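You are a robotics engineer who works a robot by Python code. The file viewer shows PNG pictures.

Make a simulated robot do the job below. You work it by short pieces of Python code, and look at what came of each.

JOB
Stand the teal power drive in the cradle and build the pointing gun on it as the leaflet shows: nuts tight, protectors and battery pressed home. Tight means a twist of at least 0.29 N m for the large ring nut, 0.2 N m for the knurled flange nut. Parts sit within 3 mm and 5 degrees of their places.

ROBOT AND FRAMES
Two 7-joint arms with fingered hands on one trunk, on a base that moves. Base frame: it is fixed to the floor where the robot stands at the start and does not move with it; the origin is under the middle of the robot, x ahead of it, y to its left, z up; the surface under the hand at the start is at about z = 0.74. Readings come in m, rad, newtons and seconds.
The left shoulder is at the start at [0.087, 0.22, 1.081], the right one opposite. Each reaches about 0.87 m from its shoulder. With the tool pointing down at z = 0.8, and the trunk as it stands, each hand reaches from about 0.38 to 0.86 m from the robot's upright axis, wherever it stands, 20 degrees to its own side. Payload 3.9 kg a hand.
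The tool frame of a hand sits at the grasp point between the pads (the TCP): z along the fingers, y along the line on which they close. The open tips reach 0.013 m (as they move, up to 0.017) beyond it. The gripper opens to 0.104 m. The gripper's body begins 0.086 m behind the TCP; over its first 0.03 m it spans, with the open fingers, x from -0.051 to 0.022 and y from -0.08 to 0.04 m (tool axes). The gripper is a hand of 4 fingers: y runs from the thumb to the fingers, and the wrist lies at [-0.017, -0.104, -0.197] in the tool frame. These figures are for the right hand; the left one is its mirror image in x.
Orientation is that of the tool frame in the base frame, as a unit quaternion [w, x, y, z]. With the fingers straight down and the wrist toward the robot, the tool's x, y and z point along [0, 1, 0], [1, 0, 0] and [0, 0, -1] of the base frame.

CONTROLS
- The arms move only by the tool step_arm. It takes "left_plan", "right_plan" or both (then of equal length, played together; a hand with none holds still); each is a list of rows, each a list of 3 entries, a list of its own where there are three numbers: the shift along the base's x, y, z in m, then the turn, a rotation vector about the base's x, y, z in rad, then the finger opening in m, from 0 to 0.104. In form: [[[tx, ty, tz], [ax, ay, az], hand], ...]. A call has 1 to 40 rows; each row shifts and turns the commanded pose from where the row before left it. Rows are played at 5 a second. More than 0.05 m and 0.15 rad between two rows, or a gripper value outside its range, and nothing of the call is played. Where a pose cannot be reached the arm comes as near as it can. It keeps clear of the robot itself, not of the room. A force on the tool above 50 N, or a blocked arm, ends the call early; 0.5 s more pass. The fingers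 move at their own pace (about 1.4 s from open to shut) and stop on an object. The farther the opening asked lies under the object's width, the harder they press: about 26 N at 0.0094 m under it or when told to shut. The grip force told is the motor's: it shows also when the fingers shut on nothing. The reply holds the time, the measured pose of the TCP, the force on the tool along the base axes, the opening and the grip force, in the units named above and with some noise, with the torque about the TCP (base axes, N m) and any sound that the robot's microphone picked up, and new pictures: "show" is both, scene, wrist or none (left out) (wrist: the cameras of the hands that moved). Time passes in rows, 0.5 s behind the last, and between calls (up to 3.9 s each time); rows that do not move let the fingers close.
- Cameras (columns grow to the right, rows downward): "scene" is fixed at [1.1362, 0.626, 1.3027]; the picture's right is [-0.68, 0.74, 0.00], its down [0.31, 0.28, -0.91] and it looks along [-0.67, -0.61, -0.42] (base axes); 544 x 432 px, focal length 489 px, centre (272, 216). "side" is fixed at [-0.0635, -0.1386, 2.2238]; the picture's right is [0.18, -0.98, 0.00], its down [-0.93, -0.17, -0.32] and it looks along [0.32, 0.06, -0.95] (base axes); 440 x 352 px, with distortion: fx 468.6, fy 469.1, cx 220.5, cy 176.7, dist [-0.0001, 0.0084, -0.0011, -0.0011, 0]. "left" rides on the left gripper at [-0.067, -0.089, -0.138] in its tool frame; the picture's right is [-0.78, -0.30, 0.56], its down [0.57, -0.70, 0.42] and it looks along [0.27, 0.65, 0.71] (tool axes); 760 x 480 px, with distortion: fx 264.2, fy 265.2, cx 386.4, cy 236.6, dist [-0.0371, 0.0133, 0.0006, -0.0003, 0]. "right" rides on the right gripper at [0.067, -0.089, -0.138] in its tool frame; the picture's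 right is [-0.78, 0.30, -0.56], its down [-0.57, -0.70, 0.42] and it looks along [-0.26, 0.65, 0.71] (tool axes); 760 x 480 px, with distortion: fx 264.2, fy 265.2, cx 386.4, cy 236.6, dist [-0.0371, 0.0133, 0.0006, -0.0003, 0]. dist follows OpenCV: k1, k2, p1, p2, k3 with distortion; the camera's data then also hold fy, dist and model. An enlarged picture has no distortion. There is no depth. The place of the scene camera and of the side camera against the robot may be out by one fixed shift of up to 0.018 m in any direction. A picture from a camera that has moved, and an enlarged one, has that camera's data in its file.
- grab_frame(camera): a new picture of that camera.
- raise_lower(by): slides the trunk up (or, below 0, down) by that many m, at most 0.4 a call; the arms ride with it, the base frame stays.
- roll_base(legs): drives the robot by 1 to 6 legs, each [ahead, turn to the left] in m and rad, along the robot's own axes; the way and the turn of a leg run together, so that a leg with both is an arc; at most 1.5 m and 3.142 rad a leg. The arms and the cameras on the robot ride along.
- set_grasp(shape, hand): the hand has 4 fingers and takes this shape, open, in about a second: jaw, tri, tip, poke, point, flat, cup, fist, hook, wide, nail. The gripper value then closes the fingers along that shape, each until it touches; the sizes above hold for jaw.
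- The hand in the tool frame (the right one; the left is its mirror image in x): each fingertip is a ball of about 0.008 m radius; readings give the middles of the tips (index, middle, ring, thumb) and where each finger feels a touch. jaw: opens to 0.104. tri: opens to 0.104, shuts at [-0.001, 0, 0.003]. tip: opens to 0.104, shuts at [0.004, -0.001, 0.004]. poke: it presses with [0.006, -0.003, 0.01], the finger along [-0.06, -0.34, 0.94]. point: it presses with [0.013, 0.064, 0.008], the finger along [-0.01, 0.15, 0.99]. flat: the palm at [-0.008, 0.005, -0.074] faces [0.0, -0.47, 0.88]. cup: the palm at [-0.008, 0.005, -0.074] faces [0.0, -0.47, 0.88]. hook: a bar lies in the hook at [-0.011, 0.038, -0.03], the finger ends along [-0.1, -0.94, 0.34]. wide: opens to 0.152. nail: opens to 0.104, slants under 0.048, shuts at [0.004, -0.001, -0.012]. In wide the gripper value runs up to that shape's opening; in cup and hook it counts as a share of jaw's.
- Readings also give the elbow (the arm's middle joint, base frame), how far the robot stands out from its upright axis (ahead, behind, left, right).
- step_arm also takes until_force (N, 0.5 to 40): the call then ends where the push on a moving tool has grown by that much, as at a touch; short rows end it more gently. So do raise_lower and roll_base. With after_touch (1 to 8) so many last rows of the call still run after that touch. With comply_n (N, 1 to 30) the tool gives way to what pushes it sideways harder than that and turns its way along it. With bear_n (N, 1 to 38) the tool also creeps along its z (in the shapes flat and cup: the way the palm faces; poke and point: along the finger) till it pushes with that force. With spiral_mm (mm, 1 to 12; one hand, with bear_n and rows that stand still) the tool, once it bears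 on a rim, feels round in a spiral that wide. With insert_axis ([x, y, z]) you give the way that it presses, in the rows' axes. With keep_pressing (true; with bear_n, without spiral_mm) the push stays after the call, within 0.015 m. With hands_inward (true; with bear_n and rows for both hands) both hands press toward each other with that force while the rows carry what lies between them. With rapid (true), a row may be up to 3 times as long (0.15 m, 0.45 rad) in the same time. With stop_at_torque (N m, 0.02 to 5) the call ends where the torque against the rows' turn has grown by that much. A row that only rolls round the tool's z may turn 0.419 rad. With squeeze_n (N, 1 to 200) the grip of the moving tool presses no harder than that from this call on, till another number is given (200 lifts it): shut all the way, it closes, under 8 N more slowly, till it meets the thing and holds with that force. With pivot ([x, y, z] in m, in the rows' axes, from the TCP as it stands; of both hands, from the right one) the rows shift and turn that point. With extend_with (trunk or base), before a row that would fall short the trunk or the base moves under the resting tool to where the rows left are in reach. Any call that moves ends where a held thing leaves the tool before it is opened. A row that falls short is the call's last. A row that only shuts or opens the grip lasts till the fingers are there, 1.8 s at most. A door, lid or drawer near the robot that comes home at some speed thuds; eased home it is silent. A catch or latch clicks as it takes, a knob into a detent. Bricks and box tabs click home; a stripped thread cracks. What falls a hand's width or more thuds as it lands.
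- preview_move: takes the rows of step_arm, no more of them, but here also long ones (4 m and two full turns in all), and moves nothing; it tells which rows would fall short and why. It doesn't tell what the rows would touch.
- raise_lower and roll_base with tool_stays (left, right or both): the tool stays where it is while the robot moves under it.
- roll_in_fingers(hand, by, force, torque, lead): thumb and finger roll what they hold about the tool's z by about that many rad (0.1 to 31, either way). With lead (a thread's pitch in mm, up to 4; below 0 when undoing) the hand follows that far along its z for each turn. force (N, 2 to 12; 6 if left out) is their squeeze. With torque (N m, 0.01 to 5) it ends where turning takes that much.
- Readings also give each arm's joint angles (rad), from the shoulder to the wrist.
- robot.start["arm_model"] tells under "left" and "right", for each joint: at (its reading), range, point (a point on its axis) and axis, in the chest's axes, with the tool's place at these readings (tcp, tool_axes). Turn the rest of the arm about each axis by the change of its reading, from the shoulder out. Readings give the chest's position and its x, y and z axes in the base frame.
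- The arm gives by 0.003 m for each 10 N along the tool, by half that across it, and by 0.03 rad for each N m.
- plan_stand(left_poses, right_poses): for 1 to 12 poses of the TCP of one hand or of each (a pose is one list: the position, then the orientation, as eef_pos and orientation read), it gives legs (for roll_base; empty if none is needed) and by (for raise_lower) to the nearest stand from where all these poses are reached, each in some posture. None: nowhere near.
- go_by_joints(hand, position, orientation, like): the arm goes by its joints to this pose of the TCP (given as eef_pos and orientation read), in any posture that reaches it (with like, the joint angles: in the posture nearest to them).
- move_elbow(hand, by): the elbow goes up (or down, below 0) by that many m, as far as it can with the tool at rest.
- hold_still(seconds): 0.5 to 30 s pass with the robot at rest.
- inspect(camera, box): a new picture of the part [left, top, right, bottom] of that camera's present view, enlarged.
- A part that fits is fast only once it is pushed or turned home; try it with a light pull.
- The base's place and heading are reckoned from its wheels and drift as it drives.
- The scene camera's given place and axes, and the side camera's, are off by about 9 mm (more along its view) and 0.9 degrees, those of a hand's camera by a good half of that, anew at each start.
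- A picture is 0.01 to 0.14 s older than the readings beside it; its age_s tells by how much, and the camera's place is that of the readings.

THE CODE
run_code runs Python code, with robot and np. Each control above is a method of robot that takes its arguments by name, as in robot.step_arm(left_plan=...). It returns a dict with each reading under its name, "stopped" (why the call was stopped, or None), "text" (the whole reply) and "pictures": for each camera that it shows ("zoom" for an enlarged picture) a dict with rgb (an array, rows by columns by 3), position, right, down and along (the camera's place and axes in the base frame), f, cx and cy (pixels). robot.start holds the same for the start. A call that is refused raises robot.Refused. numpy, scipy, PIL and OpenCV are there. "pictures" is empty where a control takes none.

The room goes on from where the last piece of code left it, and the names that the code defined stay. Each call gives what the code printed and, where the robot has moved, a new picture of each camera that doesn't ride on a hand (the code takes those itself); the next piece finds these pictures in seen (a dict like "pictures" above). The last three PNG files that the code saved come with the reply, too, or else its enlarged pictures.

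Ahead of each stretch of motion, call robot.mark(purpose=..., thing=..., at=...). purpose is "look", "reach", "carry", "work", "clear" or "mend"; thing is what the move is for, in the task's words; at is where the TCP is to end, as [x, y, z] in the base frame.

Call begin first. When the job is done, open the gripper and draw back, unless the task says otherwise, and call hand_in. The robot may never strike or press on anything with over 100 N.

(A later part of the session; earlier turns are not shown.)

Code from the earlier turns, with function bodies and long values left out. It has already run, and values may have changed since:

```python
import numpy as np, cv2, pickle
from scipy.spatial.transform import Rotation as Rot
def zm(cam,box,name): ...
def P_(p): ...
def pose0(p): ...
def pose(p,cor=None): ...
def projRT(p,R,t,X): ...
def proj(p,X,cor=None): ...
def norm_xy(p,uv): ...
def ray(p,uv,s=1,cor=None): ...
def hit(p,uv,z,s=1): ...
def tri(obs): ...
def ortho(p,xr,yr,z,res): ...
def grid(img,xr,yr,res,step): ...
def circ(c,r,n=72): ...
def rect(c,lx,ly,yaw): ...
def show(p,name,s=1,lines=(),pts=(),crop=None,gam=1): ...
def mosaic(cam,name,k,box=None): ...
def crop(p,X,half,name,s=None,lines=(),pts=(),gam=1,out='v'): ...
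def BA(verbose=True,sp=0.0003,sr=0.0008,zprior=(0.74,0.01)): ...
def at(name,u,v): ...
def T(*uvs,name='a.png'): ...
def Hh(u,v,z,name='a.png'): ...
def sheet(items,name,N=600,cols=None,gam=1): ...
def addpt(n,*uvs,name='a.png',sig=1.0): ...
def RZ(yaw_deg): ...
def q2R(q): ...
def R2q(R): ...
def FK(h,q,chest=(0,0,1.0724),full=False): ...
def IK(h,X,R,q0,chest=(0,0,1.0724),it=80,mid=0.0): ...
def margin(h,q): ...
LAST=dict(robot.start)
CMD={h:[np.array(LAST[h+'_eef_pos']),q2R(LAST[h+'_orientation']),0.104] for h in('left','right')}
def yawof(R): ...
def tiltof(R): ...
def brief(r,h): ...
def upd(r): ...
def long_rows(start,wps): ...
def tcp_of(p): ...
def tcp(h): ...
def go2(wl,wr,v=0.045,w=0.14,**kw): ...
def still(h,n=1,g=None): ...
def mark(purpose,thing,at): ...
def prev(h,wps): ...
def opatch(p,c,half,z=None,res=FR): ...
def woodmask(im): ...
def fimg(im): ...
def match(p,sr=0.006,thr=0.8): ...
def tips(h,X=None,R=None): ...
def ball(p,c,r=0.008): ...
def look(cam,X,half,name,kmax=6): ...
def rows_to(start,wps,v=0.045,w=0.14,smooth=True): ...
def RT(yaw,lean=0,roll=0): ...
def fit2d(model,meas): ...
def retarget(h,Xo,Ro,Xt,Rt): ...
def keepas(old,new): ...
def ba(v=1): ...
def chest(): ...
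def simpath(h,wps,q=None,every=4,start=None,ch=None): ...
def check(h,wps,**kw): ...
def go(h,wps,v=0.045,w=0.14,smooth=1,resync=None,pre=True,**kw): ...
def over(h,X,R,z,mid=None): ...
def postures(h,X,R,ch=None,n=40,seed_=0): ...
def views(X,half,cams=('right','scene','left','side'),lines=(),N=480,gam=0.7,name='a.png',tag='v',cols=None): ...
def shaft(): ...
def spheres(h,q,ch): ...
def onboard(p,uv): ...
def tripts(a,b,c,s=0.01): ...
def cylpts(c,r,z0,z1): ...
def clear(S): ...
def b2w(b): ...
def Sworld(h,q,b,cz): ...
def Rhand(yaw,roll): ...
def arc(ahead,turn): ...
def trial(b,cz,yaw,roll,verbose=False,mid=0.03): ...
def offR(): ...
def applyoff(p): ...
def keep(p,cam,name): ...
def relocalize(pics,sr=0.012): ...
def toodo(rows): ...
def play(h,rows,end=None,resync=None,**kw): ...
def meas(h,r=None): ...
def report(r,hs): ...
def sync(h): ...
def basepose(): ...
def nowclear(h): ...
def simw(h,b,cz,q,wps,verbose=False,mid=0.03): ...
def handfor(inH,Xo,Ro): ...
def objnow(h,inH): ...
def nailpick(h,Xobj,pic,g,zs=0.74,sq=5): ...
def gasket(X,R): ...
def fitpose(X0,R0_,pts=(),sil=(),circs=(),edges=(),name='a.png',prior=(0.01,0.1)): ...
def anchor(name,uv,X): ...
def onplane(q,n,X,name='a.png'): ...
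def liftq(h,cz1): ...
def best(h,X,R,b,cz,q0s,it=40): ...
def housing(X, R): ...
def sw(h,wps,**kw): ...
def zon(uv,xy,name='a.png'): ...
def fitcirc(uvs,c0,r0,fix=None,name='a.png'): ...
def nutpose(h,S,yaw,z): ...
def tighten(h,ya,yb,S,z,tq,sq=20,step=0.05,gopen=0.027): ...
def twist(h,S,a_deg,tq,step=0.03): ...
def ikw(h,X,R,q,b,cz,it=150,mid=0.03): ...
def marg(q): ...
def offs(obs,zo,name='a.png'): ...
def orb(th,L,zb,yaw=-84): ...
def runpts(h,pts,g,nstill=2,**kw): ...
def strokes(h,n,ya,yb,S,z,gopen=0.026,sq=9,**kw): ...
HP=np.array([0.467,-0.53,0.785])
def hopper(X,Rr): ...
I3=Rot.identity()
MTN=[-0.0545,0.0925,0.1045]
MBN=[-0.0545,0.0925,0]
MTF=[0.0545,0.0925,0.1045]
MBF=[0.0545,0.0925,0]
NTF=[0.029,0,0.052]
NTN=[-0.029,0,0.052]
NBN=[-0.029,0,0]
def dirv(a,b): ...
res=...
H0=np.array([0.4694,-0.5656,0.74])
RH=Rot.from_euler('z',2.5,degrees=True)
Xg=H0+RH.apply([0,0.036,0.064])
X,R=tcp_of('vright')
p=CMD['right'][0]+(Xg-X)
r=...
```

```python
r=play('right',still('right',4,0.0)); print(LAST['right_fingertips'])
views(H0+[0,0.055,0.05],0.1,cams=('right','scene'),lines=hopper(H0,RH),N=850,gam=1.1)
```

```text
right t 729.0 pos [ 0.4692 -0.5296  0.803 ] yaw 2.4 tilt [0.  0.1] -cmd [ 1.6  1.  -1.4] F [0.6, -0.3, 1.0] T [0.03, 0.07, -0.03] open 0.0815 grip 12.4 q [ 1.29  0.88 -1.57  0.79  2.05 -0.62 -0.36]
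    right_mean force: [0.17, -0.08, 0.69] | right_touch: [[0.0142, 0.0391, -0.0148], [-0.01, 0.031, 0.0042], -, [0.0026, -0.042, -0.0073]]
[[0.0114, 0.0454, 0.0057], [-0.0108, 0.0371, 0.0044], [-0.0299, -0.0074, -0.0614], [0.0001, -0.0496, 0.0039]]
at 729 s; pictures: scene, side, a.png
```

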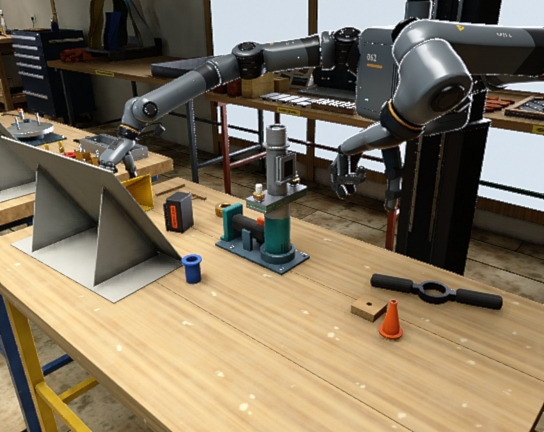

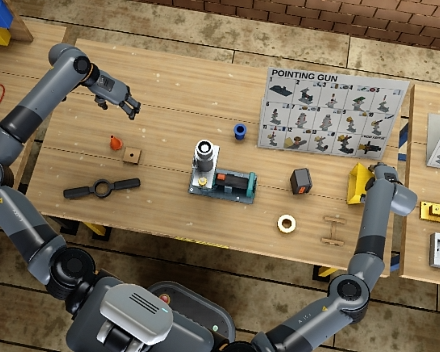

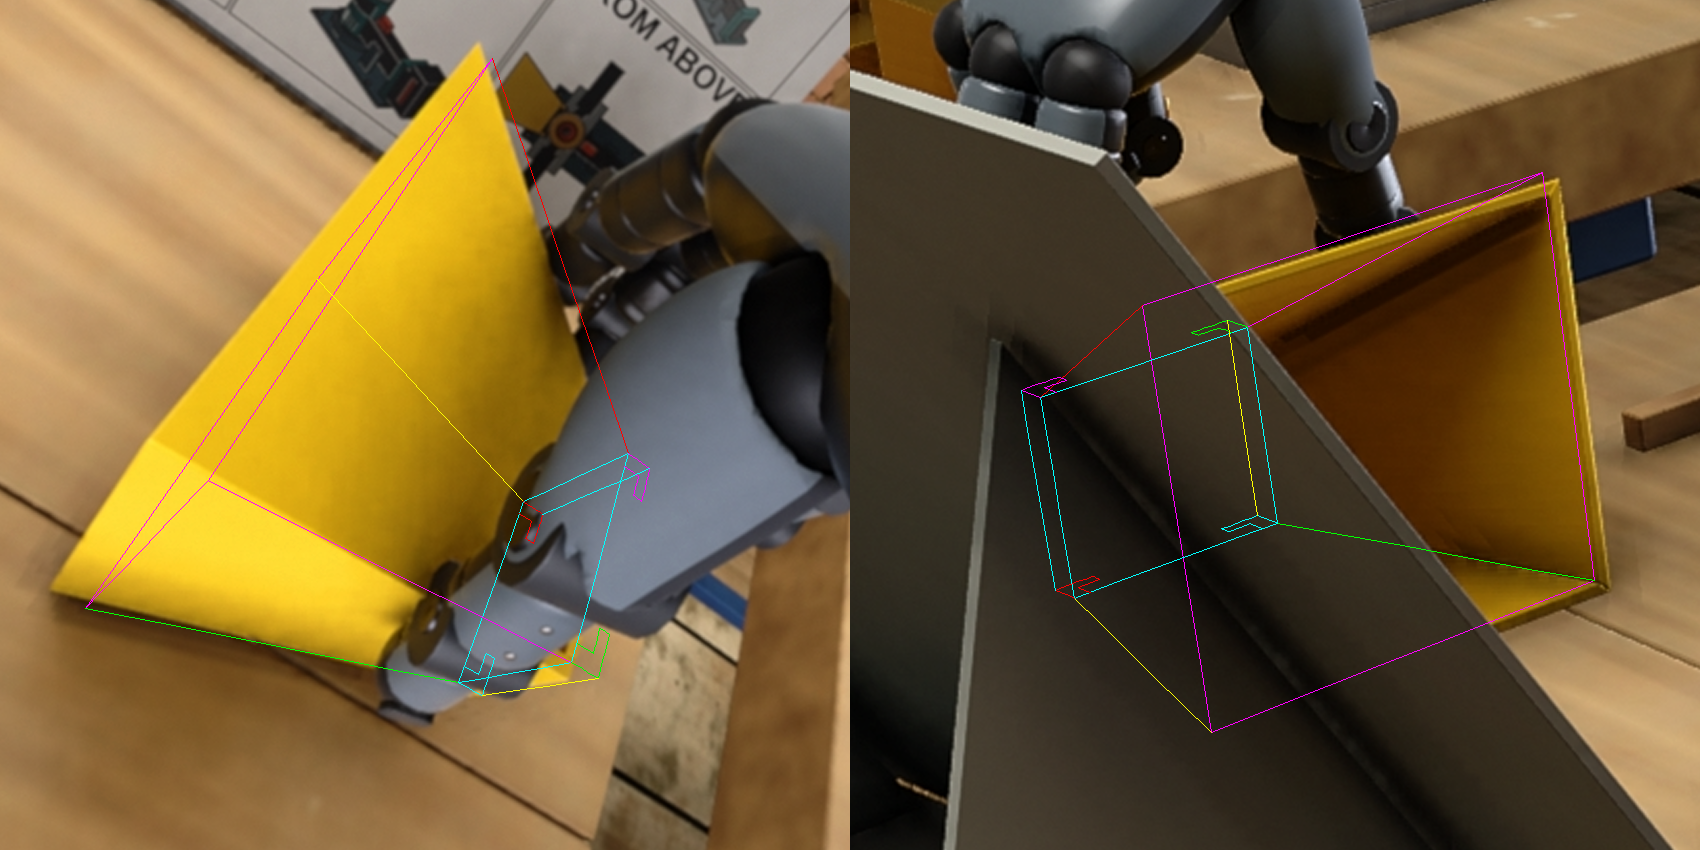

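```python
def fith(pts,edges=(),X0=None,R0=None,name='a.png'):
    return fitpose(H0 if X0 is None else X0,RH if R0 is None else R0,pts=pts,edges=edges,name=name)
Xo,Ro=fith([(MTN,(151,437)),(MBN,(50,591)),(MTF,(479,41))],[(MTF,dirv(MTF,NTF),(585,378)),(MTN,dirv(MTN,NTN),(410,590)),(MBN,dirv(MBN,NBN),(380,665)),(MTN,[1,0,0],(315,240))])
X,R=tcp_of('vright'); HinH=(R.inv().apply(Xo-X),R.inv()*Ro); print(HinH[0])
sync('right'); p=CMD['right'][0].copy()
mark('carry','hopper',[0.4024,0.057,1.006])
r=go('right',[(p+[0,0,0.025],None,0.0,0.01)],smooth=0,pre=False); print(LAST['right_fingertips'])
Xo,Ro=objnow('right',HinH)
views(Xo+[0,0.055,0.05],0.1,cams=('right','scene'),lines=hopper(Xo,Ro),N=850,gam=1.1)
```

```text
fit [ 0.466  -0.5587  0.7403] tilt xy deg [ 0.13 -0.17] yaw 0.52 err [0.5 0.6 0.4] [ 0.4  0.7 -0.7 -0. ]
[-0.0297 -0.0042  0.0624]
right t 730.0 pos [ 0.4678 -0.5297  0.8276] yaw 2.4 tilt [-0.1  0. ] -cmd [-1.4 -0.1 -0.4] F [-0.6, -0.1, -1.2] T [-0.04, -0.01, -0.03] open 0.0814 grip 11.3 q [ 1.35  0.93 -1.63  0.85  2.07 -0.63 -0.33]
    right_touch: [[0.0138, 0.0382, 0.0044], [-0.01, 0.031, 0.0039], -, [0.0024, -0.0411, -0.0064]]
[[0.0114, 0.0454, 0.0057], [-0.0108, 0.0371, 0.0044], [-0.0297, -0.0056, -0.0635], [0.0003, -0.0493, 0.0035]]
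at 730 s; pictures: scene, side, a.png
```

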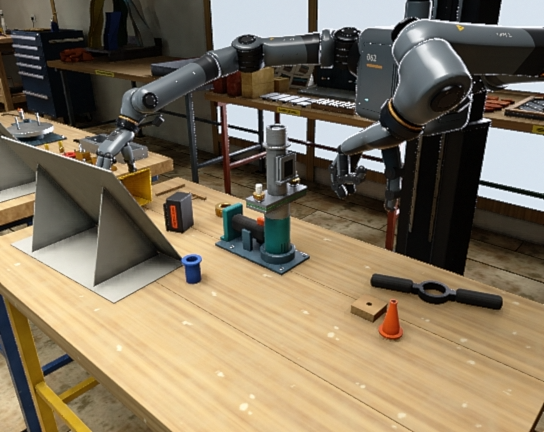

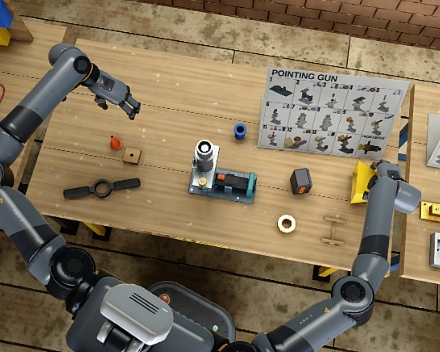

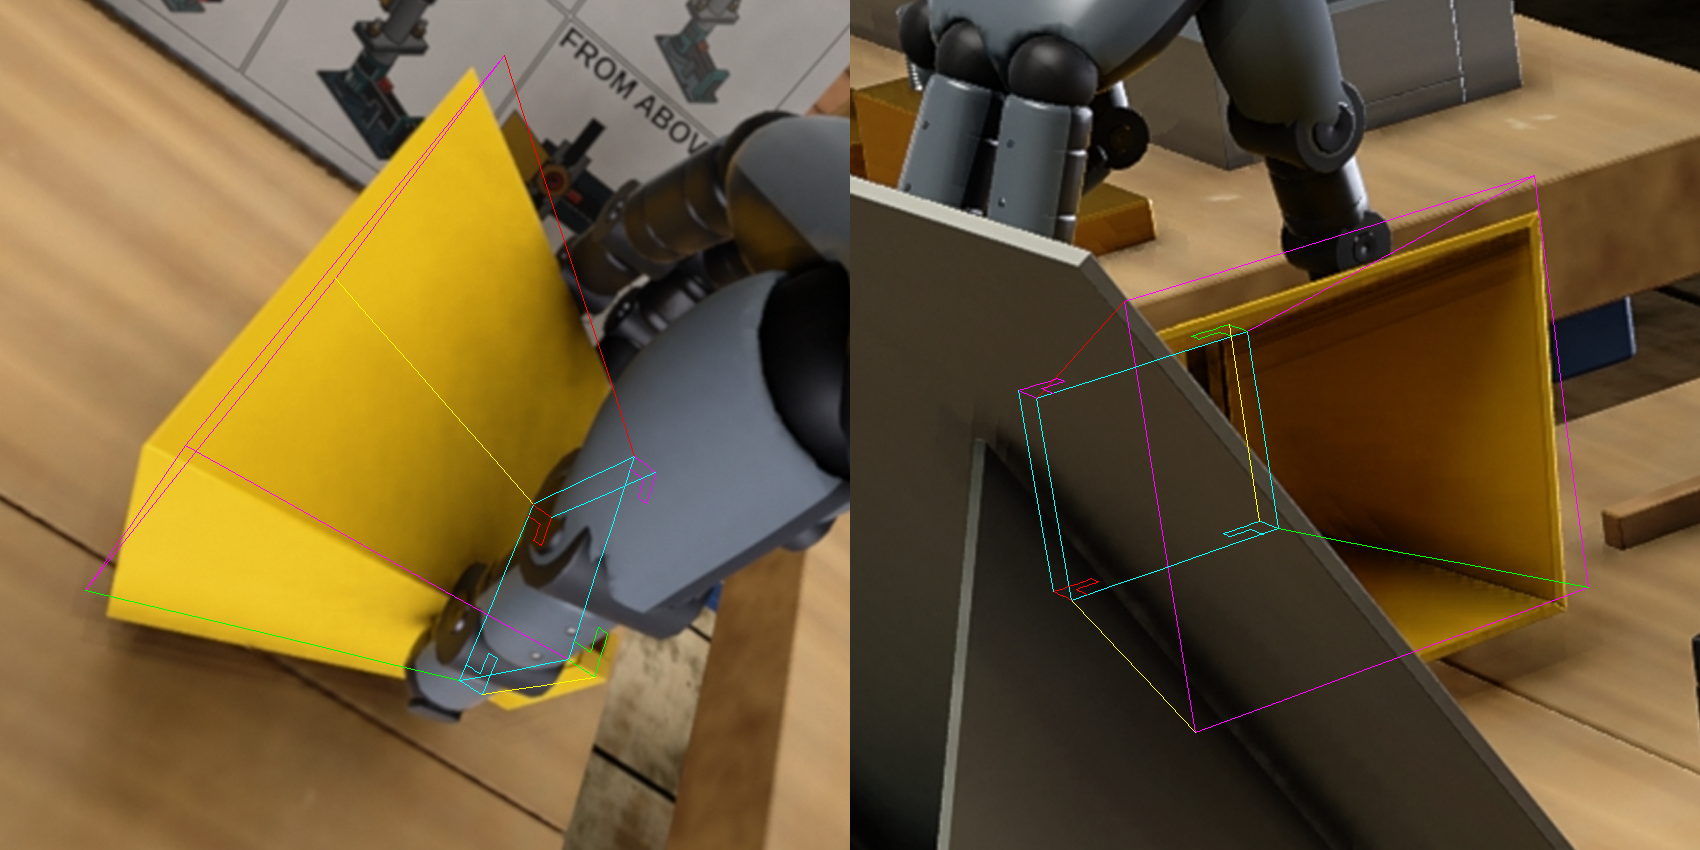

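```python
Xo,Ro=fitpose(Xo,Ro,pts=[(MTN,(145,444)),(MBN,(107,615)),(MTF,(473,67)),([-0.029,-0.008,0],(508,711)),([-0.029,-0.008,0.052],(606,680))],edges=[(MTF,dirv(MTF,NTF),(612,385)),(MTN,dirv(MTN,NTN),(430,610)),(MBN,dirv(MBN,NBN),(403,678))],prior=(0.02,0.3))
X,R=tcp_of('vright'); HinH=(R.inv().apply(Xo-X),R.inv()*Ro); print(HinH[0])
r=robot.hold_still(seconds=1.5); upd(r); print(r['right_mean force'],r['right_touch'],r['right_fingertips'],r['right_wrist_torque'])
Xo,Ro=objnow('right',HinH)
views(Xo+[0,0.055,0.05],0.1,cams=('right','scene'),lines=hopper(Xo,Ro),N=850,gam=1.1)
```

```text
fit [ 0.4631 -0.5664  0.7682] tilt xy deg [0.48 6.09] yaw 0.33 err [0.4 0.1 0.1 0.3 0.5] [-0.1  3.  -0.2]
[-0.0362 -0.0057  0.0591]
[-0.11, -0.12, -0.94] [None, [-0.0102, 0.0301, 0.0044], None, [0.002, -0.0415, -0.0066]] [[0.0104, 0.0443, 0.0051], [-0.0108, 0.0371, 0.0044], [-0.0306, -0.0039, -0.0654], [0.0005, -0.0485, 0.0033]] [-0.03, 0.0, -0.01]
at 732 s; pictures: scene, side, a.png
```

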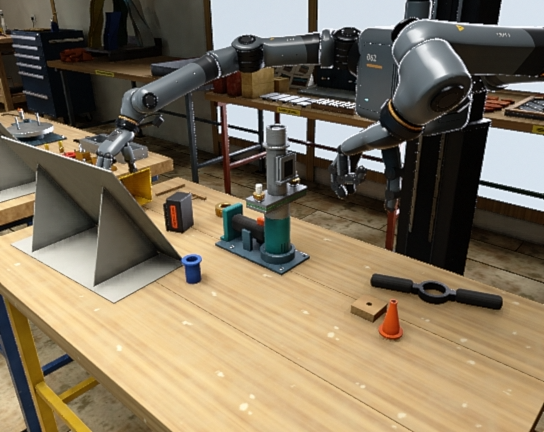

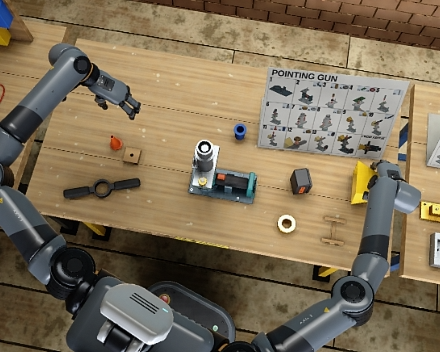

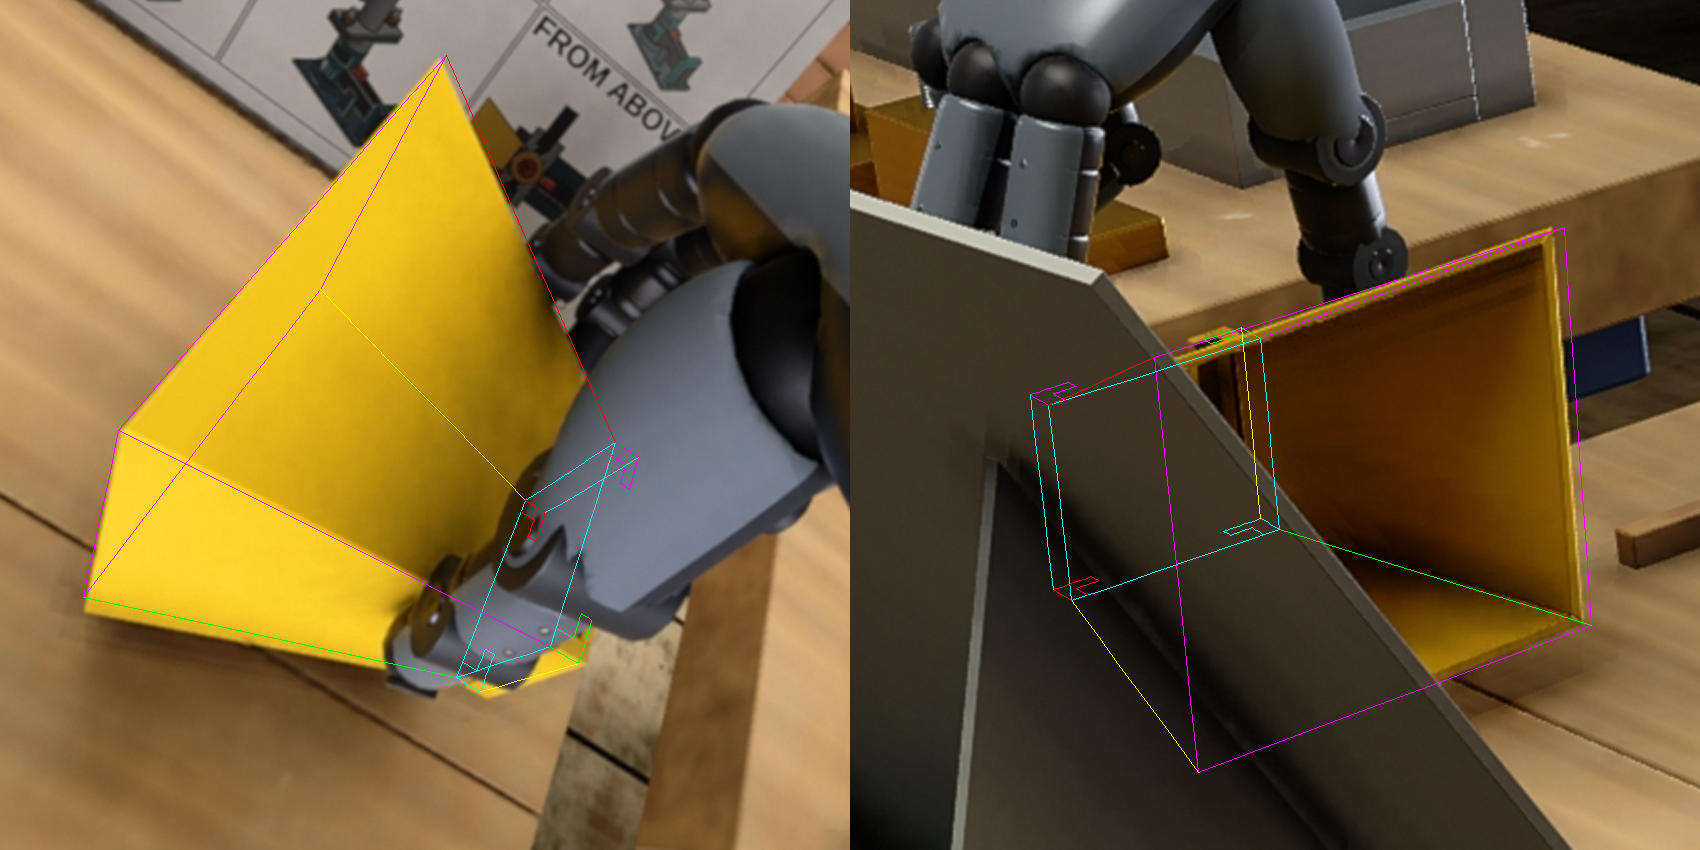

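```python
p=CMD['right'][0].copy()
mark('mend','hopper',[p[0],p[1],0.803])
r=go('right',[([p[0],p[1],0.812],None,0.0,0.008),([p[0],p[1],0.800],None,0.0,0.003)],smooth=0,pre=False,until_force=3)
r=play('right',still('right',1,0.104)); print(r.get('heard'))
views(H0+[0,0.055,0.05],0.1,cams=('right','scene'),lines=hopper(H0,RH),N=850,gam=1.1)
```

```text
right t 733.6 pos [ 0.4691 -0.5292  0.8034] yaw 2.5 tilt [0.1 0.1] -cmd [-0.1  0.4  3.4] F [0.5, 0.1, -0.2] T [0.01, -0.04, 0.0] open 0.0764 grip 11.8 q [ 1.3   0.88 -1.59  0.79  2.07 -0.62 -0.37]
    right_touch: [[0.0132, 0.0359, 0.0051], [-0.0105, 0.0292, 0.0035], -, [0.0008, -0.0436, -0.0077]] | stopped in row 7 (right hand): the force on the tool changed by as much as was asked
right t 735.4 pos [ 0.4691 -0.5292  0.8034] yaw 2.5 tilt [0.  0.1] -cmd [-0.1  0.1  0. ] F [-0.6, 0.0, 0.7] T [-0.01, 0.0, -0.01] open 0.1005 grip 0.0 q [ 1.3   0.88 -1.59  0.78  2.07 -0.62 -0.37]
    right_mean force: [0.0, 0.14, -0.01]
None
at 735 s; pictures: scene, side, a.png
```

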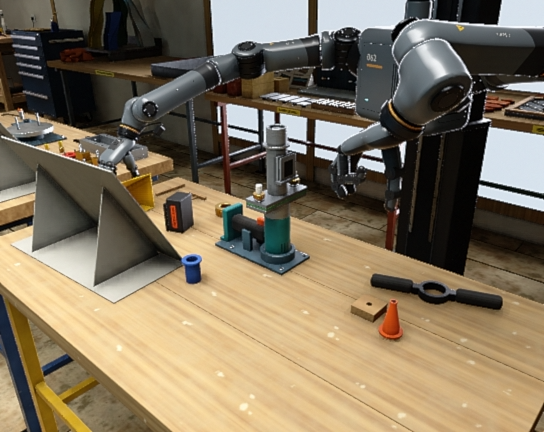

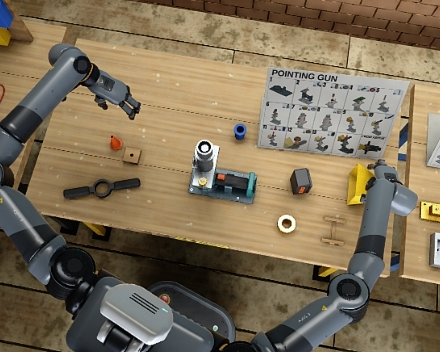

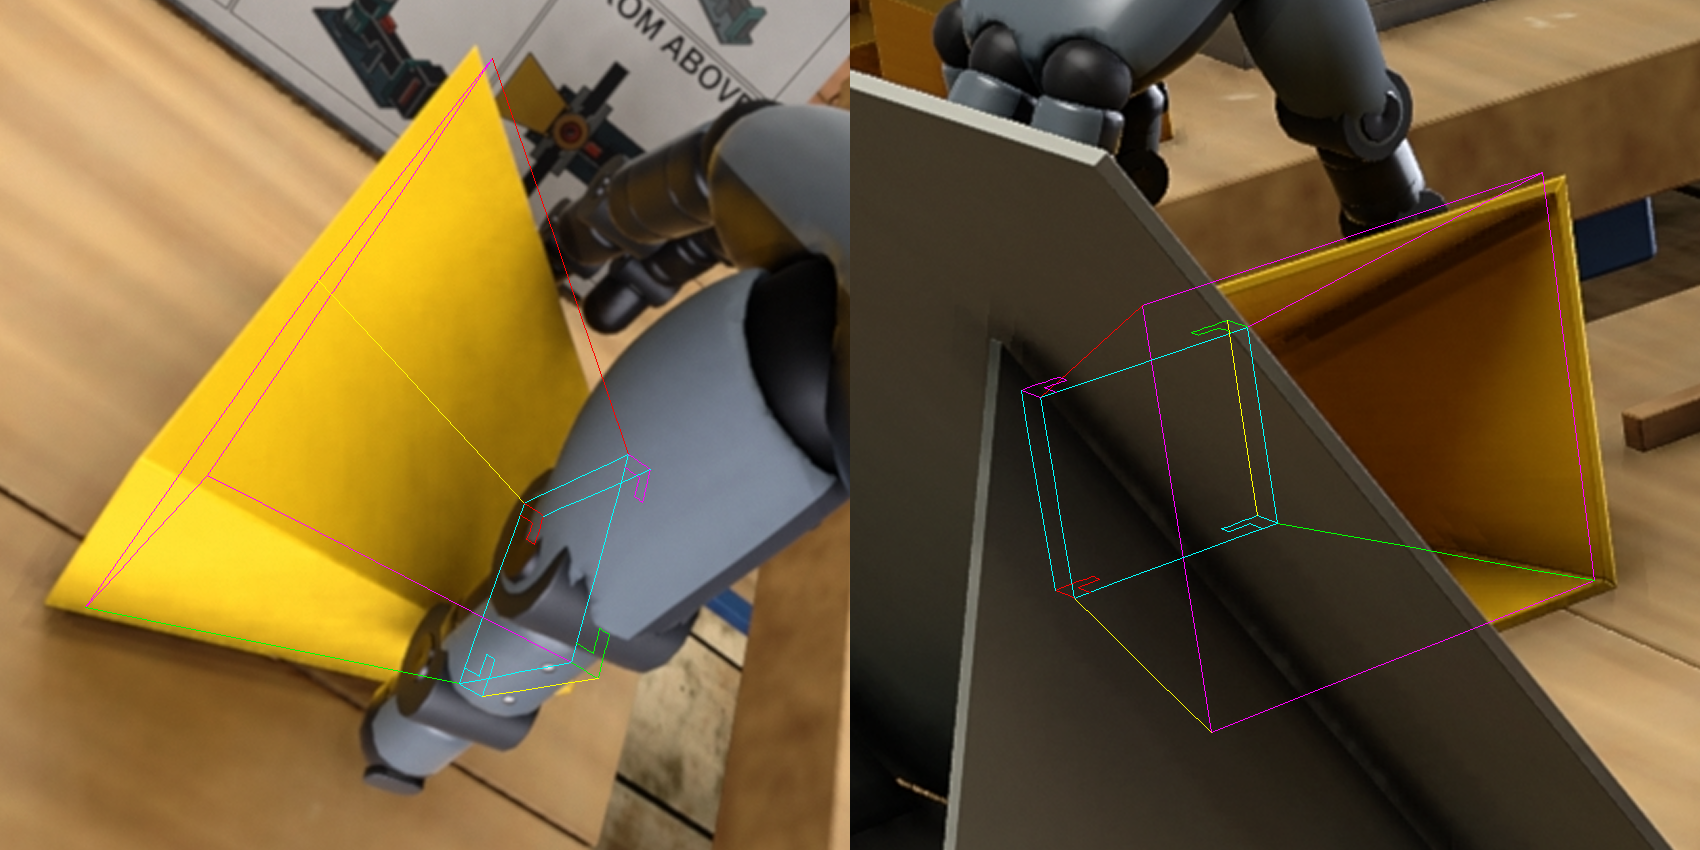

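```python
Xo,Ro=fith([(MTN,(143,457)),(MBN,(45,602)),(MTF,(476,44))],[(MTF,dirv(MTF,NTF),(588,385)),(MTN,dirv(MTN,NTN),(420,606)),(MBN,dirv(MBN,NBN),(375,677)),(MTN,[1,0,0],(305,258))])
print(Hh(1565,175,0.8445),Hh(1617,586,0.74),Xo+Ro.apply(MBN))
H0=np.array([Xo[0],Xo[1],0.74]); yh=np.degrees(Ro.as_rotvec()[2]); RH=Rot.from_euler('z',yh,degrees=True)
Rg=RH*Rot.from_euler('x',20,degrees=True)*RZ(0)
s=0.049; Pc=H0+RH.apply([0.0012,s,0.052+0.5676*s-0.009]); Xg=Pc-Rg.apply([0,0,0.004]); print(Xg)
X,R=tcp_of('vright'); dcm=CMD['right'][0]-X; print(dcm)
w=[(np.array([Xg[0],-0.524,0.822])+dcm,RH*Rot.from_euler('x',11,degrees=True)*RZ(0),0.104,0.008),(Xg+dcm+Rg.apply([0,0,-0.006]),Rg,0.104,0.008),(Xg+dcm,Rg,0.102,0.004)]
print(sw('right',w),check('right',w))
Xf=np.array([0.4024,0.0283,0.943])+(Xg-H0)
w2=w+[(Xg+[0,0,0.1],Rg,0.0),([0.40,-0.3,1.08],Rg,0.0),([0.39,-0.1,1.15],Rg,0.0),([0.40,0.085,1.15],Rg,0.0),(Xf,Rg,0.0)]
print(sw('right',w2),check('right',w2))
```

```text
fit [ 0.4638 -0.5593  0.7416] tilt xy deg [-0.01 -0.18] yaw 0.98 err [0.2 0.2 0.2] [ 0.2  0.2 -0.1  0.1]
[ 0.4084 -0.4703  0.8445] [ 0.4092 -0.4692  0.74  ] [ 0.4078 -0.4678  0.7418]
[ 0.4642 -0.5117  0.8146]
[ 0.0013  0.0004 -0.0005]
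PREVIEW right hand would fall short: row 5 (row 5: the arm is stretched; short by 0.004 m and 0.07 rad; the last pose is in reach with the trunk moved by -0.05 m; with extend_with the robot looks for a place from which the rows are in reach)
right fingertips at the last pose, as now bent (base frame): [[0.524, -0.5, 0.815], [0.526, -0.521, 0.806], [0.46, -0.56, 0.854], [0.406, -0.513, 0.813]]
(0.0143, array([ 1.1 ,  0.67, -0.58,  0.44,  1.59, -1.09, -0.51]), {'board': 0.102, 'housing': 9.0, 'stator': 0.398, 'drive': 0.363, 'rotor': 0.369, 'table': 0.073}) False
PREVIEW right hand would fall short: row 5, 6, 7, 8 (row 5: the arm is stretched; short by 0.006 m and 0.105 rad; another posture of the arm reaches the last pose; with extend_with the robot looks for a place from which the rows are in reach)
right fingertips at the last pose, as now bent (base frame): [[0.461, 0.087, 1.019], [0.464, 0.066, 1.009], [0.397, 0.028, 1.058], [0.344, 0.074, 1.016]]
(0.0143, array([ 1.52,  0.55, -1.24,  1.87,  1.02, -1.15,  1.54]), {'board': 0.102, 'housing': 9.0, 'stator': 0.281, 'drive': 0.082, 'rotor': 0.003, 'table': 0.073}) False
at 735 s; pictures: scene, side
```

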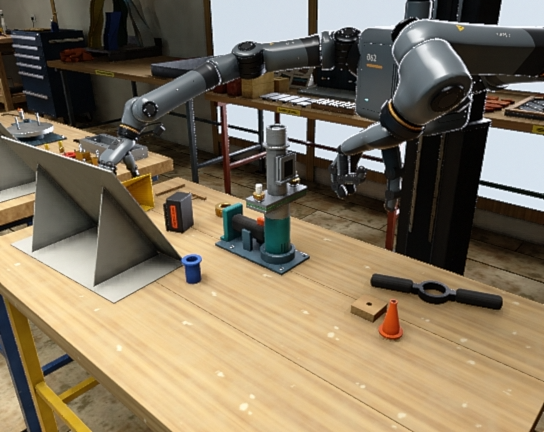

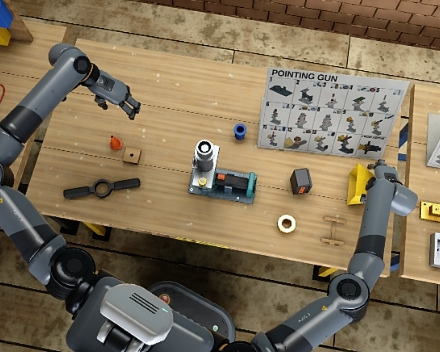

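```python
Rg=RH*Rot.from_euler('x',13.5,degrees=True)*RZ(0)
Pc=H0+RH.apply([0.0012,s,0.0012+0.052+0.5676*s-0.009]); Xg=Pc-Rg.apply([0,0,0.004]); print(Xg)
w=[(np.array([Xg[0]+0.002,-0.524,0.817])+dcm,RH*Rot.from_euler('x',7,degrees=True)*RZ(0),0.104,0.008),(Xg+dcm,Rg,0.104,0.006)]
ok=check('right',w); print(ok)
if ok:
    mark('reach','hopper',Xg)
    r=go('right',w,smooth=0,pre=False)
    r=play('right',still('right',4,0.0),squeeze_n=6); print(LAST['right_fingertips'])
    r=play('right',still('right',3,0.0),squeeze_n=14); print(LAST['right_fingertips'])
    views(H0+[0,0.055,0.05],0.1,cams=('right','scene'),lines=hopper(H0,RH),N=850,gam=1.1)
```

```text
[ 0.4642 -0.5112  0.8159]
True
right t 736.9 pos [ 0.4653 -0.5114  0.8149] yaw 0.9 tilt [-0.6 13.6] -cmd [-0.2 -0.6 -0.5] F [0.6, -0.3, 0.1] T [0.01, 0.04, -0.02] open 0.1005 grip 0.0 q [ 1.25  0.78 -1.35  0.52  2.2  -0.87 -0.52]
right t 738.6 pos [ 0.465  -0.5118  0.8154] yaw 0.9 tilt [-0.5 13.6] -cmd [-0.5 -0.9  0. ] F [0.1, -0.4, -0.1] T [0.01, -0.06, -0.05] open 0.0829 grip 6.5 q [ 1.25  0.78 -1.35  0.52  2.2  -0.87 -0.52]
    right_mean force: [-0.09, 0.03, 0.04] | right_touch: [[0.0129, 0.0436, 0.004], [-0.009, 0.0372, 0.0032], -, [0.0021, -0.0465, -0.0032]]
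[[0.0115, 0.0491, 0.0038], [-0.0109, 0.0425, 0.0036], [-0.0303, -0.0075, -0.057], [-0.0003, -0.0529, 0.0023]]
right t 739.3 pos [ 0.4651 -0.5119  0.8155] yaw 0.8 tilt [-0.5 13.6] -cmd [-0.4 -1.1  0.1] F [-0.5, -0.5, 0.1] T [0.0, -0.04, 0.03] open 0.082 grip 13.8 q [ 1.25  0.78 -1.35  0.51  2.2  -0.87 -0.52]
    right_mean force: [-0.42, -0.11, 0.09] | right_touch: [[0.0131, 0.043, 0.0034], [-0.0103, 0.0374, 0.0046], -, [0.0014, -0.0449, -0.0041]]
[[0.0105, 0.0477, 0.0049], [-0.0109, 0.0425, 0.0036], [-0.0305, -0.0062, -0.063], [-0.0009, -0.0511, 0.0031]]
at 739 s; pictures: scene, side, a.png
```

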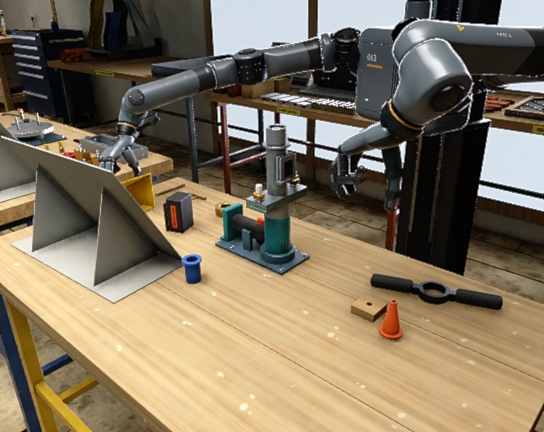

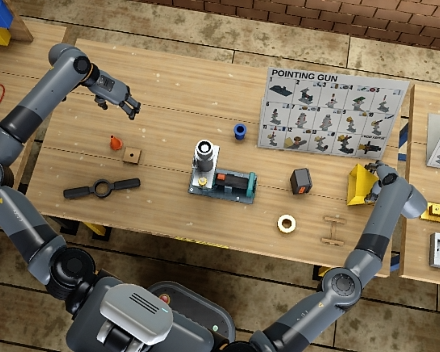

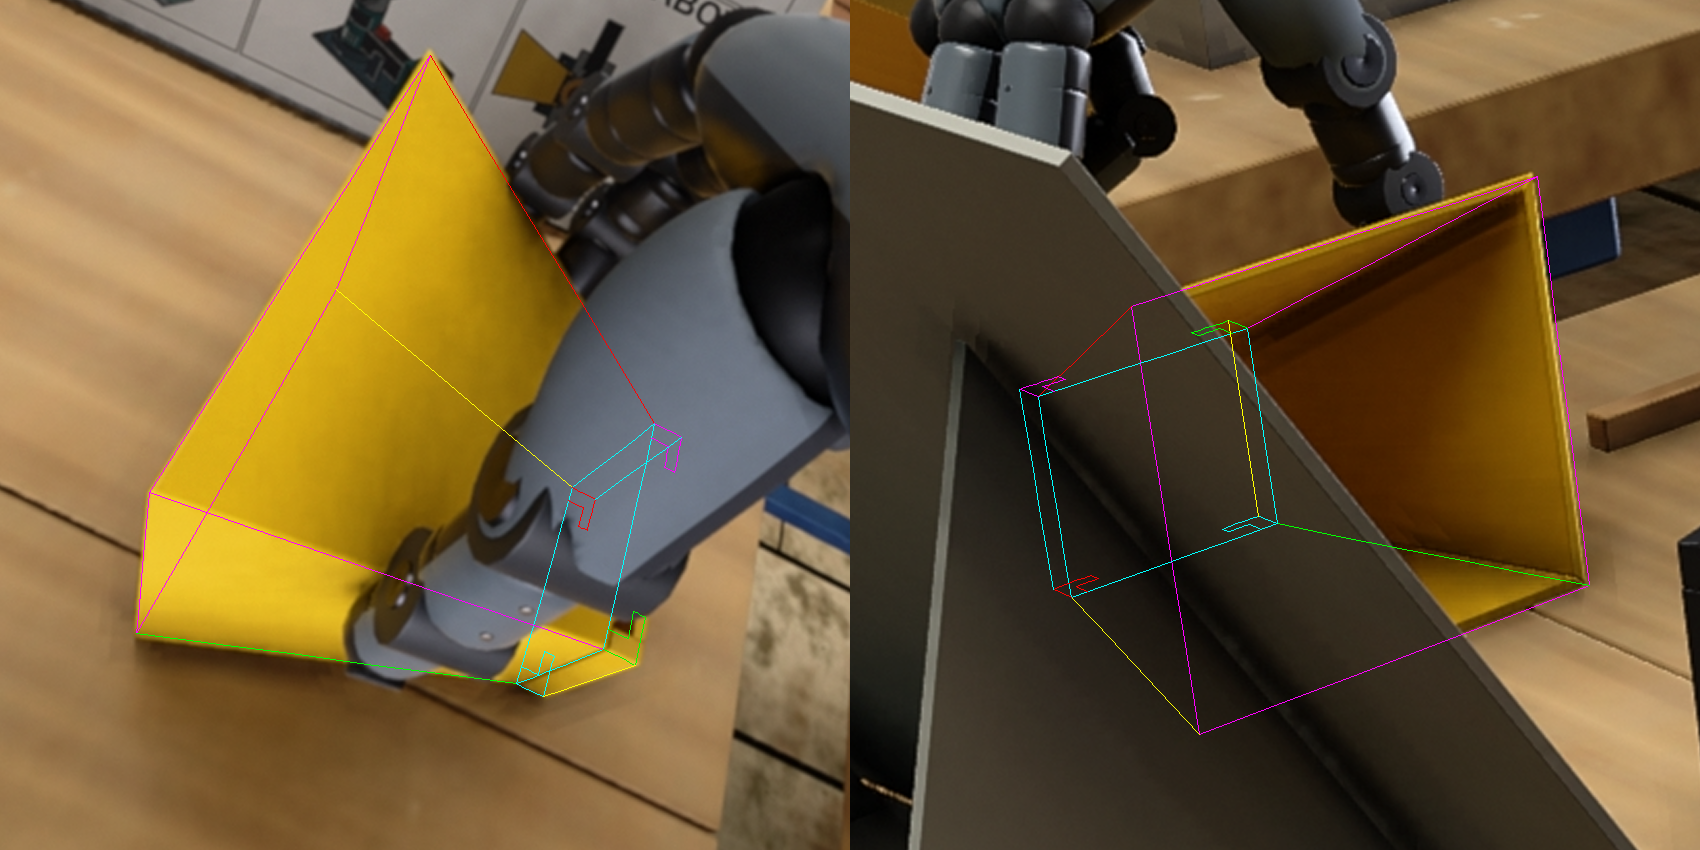

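```python
Xo,Ro=fith([(MTN,(147,492)),(MBN,(135,638)),(MTF,(430,48)),([-0.029,-0.008,0],(545,698)),([-0.029,-0.008,0.052],(640,665))],[(MTF,dirv(MTF,NTF),(582,300)),(MBN,dirv(MBN,NBN),(345,664)),(MTN,[1,0,0],(290,267))])
X,R=tcp_of('vright'); HinH=(R.inv().apply(Xo-X),R.inv()*Ro); print(HinH[0])
p=CMD['right'][0].copy()
mark('carry','hopper',[0.4024,0.077,1.018])
r=go('right',[(p+[-0.003,0.004,0.03],None,0.0,0.012)],smooth=0,pre=False); print(LAST['right_fingertips'])
Xo,Ro=objnow('right',HinH)
views(Xo+[0,0.055,0.05],0.1,cams=('right','scene'),lines=hopper(Xo,Ro),N=850,gam=1.1)
```

```text
fit [ 0.4631 -0.5588  0.7424] tilt xy deg [ 0.31 -0.08] yaw 1.37 err [0.  0.5 0.3 0.2 0.1] [ 0.2  0.1 -0.1]
[-0.0633 -0.0022  0.0602]
right t 740.4 pos [ 0.4628 -0.5088  0.8453] yaw 0.8 tilt [-0.5 13.5] -cmd [ 0.3 -2.  -0.1] F [0.7, 0.8, -0.7] T [0.0, -0.04, -0.04] open 0.082 grip 13.5 q [ 1.29  0.91 -1.41  0.73  2.19 -0.83 -0.4 ]
    right_touch: [[0.0128, 0.0429, 0.0042], [-0.01, 0.0369, 0.004], -, [0.0015, -0.0453, -0.0037]]
[[0.0105, 0.0477, 0.0049], [-0.0109, 0.0425, 0.0036], [-0.0295, -0.0055, -0.064], [-0.0009, -0.0511, 0.0031]]
at 740 s; pictures: scene, side, a.png
```

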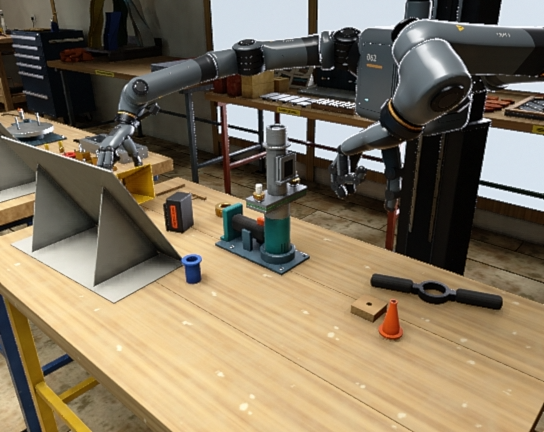

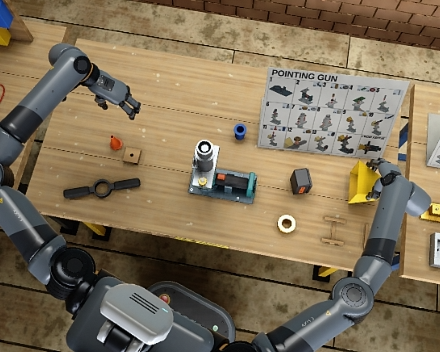

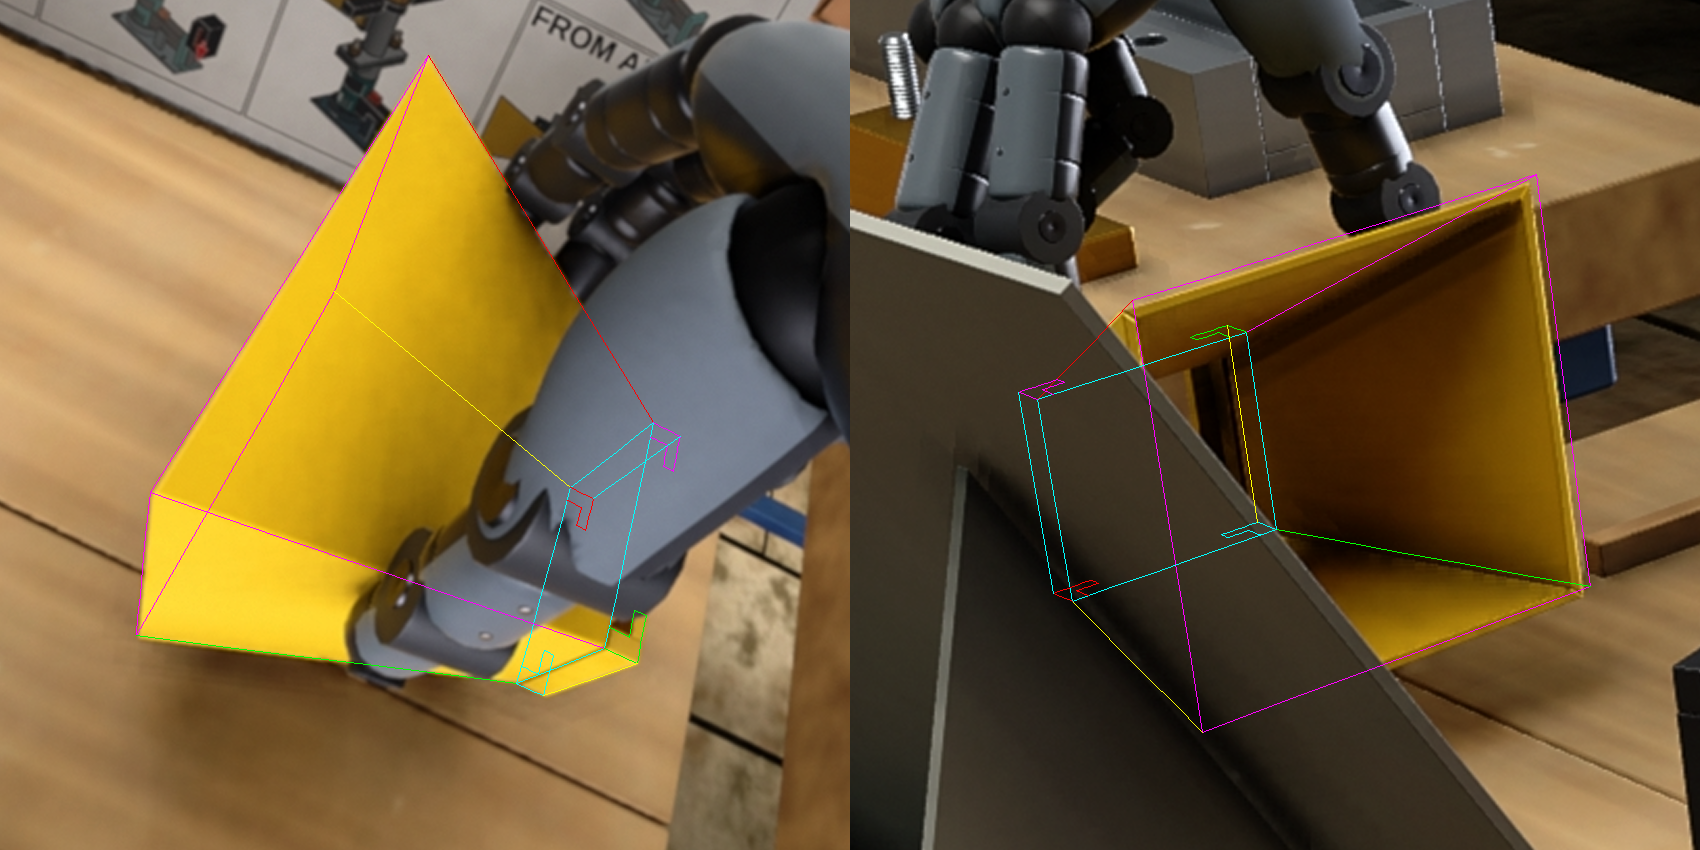

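```python
RT_=Rot.from_euler('z',0.5,degrees=True); HT=np.array([0.4024,0.0283+0.0005,0.943])
Xh,Rh=handfor(HinH,HT+[0,0.002,0.050+0.006],RT_); print(Xh)
w=[([0.44,-0.45,0.96],Rh,0.0),([0.41,-0.27,1.11],Rh,0.0),([0.402,-0.11,1.152],Rh,0.0),([0.402,0.05,1.152],Rh,0.0),([0.402,Xh[1]+0.012,1.145],Rh,0.0,0.03),([Xh[0],Xh[1]+0.009,1.10],Rh,0.0,0.025),(Xh,Rh,0.0,0.012)]
print(sw('right',w),check('right',w))
r=go('right',w); print(LAST['right_fingertips'])
Xo,Ro=objnow('right',HinH); print(Xo)
def plate(dx=0):
    c=np.array([0.4024,0.0283,0.943]); L=[]
    for y in (0,-0.004):
        l=np.array([[-0.0241,y,0],[-0.0241,y,0.047],[-0.022,y,0.05],[0.022,y,0.05],[0.0241,y,0.047],[0.0241,y,0]]); L.append(c+RT_.apply(np.vstack([np.linspace(l[i],l[i+1],4) for i in range(5)])))
    return L
LL=hopper(Xo,Ro)+plate()
look('right',[0.378,0.025,1.0],0.03,'vr'); look('scene',[0.426,0.025,1.0],0.03,'vs'); look('left',[0.402,0.025,1.0],0.045,'vl'); look('right',Xo+[0,0.055,0.05],0.1,'vright')
sheet([('vr',[0.378,0.025,1.0],0.022,LL),('vs',[0.426,0.025,1.0],0.022,LL),('vl',[0.402,0.025,1.0],0.042,LL),('vright',Xo+[0,0.055,0.05],0.1,LL)],'a.png',N=750,cols=2,gam=0.9)
```

```text
[0.4046 0.0781 1.0725]
(0.0, array([ 1.83,  0.57, -1.35,  1.8 ,  1.27, -1.14,  1.53]), {'board': 0.147, 'housing': 9.0, 'stator': 0.331, 'drive': 0.142, 'rotor': 0.036, 'table': 0.148}) True
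right t 745.7 pos [0.4036 0.079  1.0715] yaw 0.2 tilt [-0.1 13.6] -cmd [-1.   0.9 -1. ] F [0.3, 0.1, -1.2] T [0.02, 0.0, 0.02] open 0.0818 grip 14.1 q [ 2.21  0.6  -1.73  1.82  1.52 -0.8   1.6 ]
    right_touch: [[0.0122, 0.0431, 0.0045], [-0.0096, 0.0363, 0.0043], -, [0.0019, -0.0449, -0.004]]
[[0.0105, 0.0477, 0.0049], [-0.0111, 0.0423, 0.0041], [-0.0299, -0.0045, -0.065], [-0.0009, -0.0513, 0.0037]]
[0.4005 0.0319 0.9977]
at 746 s; pictures: scene, side, a.png
```

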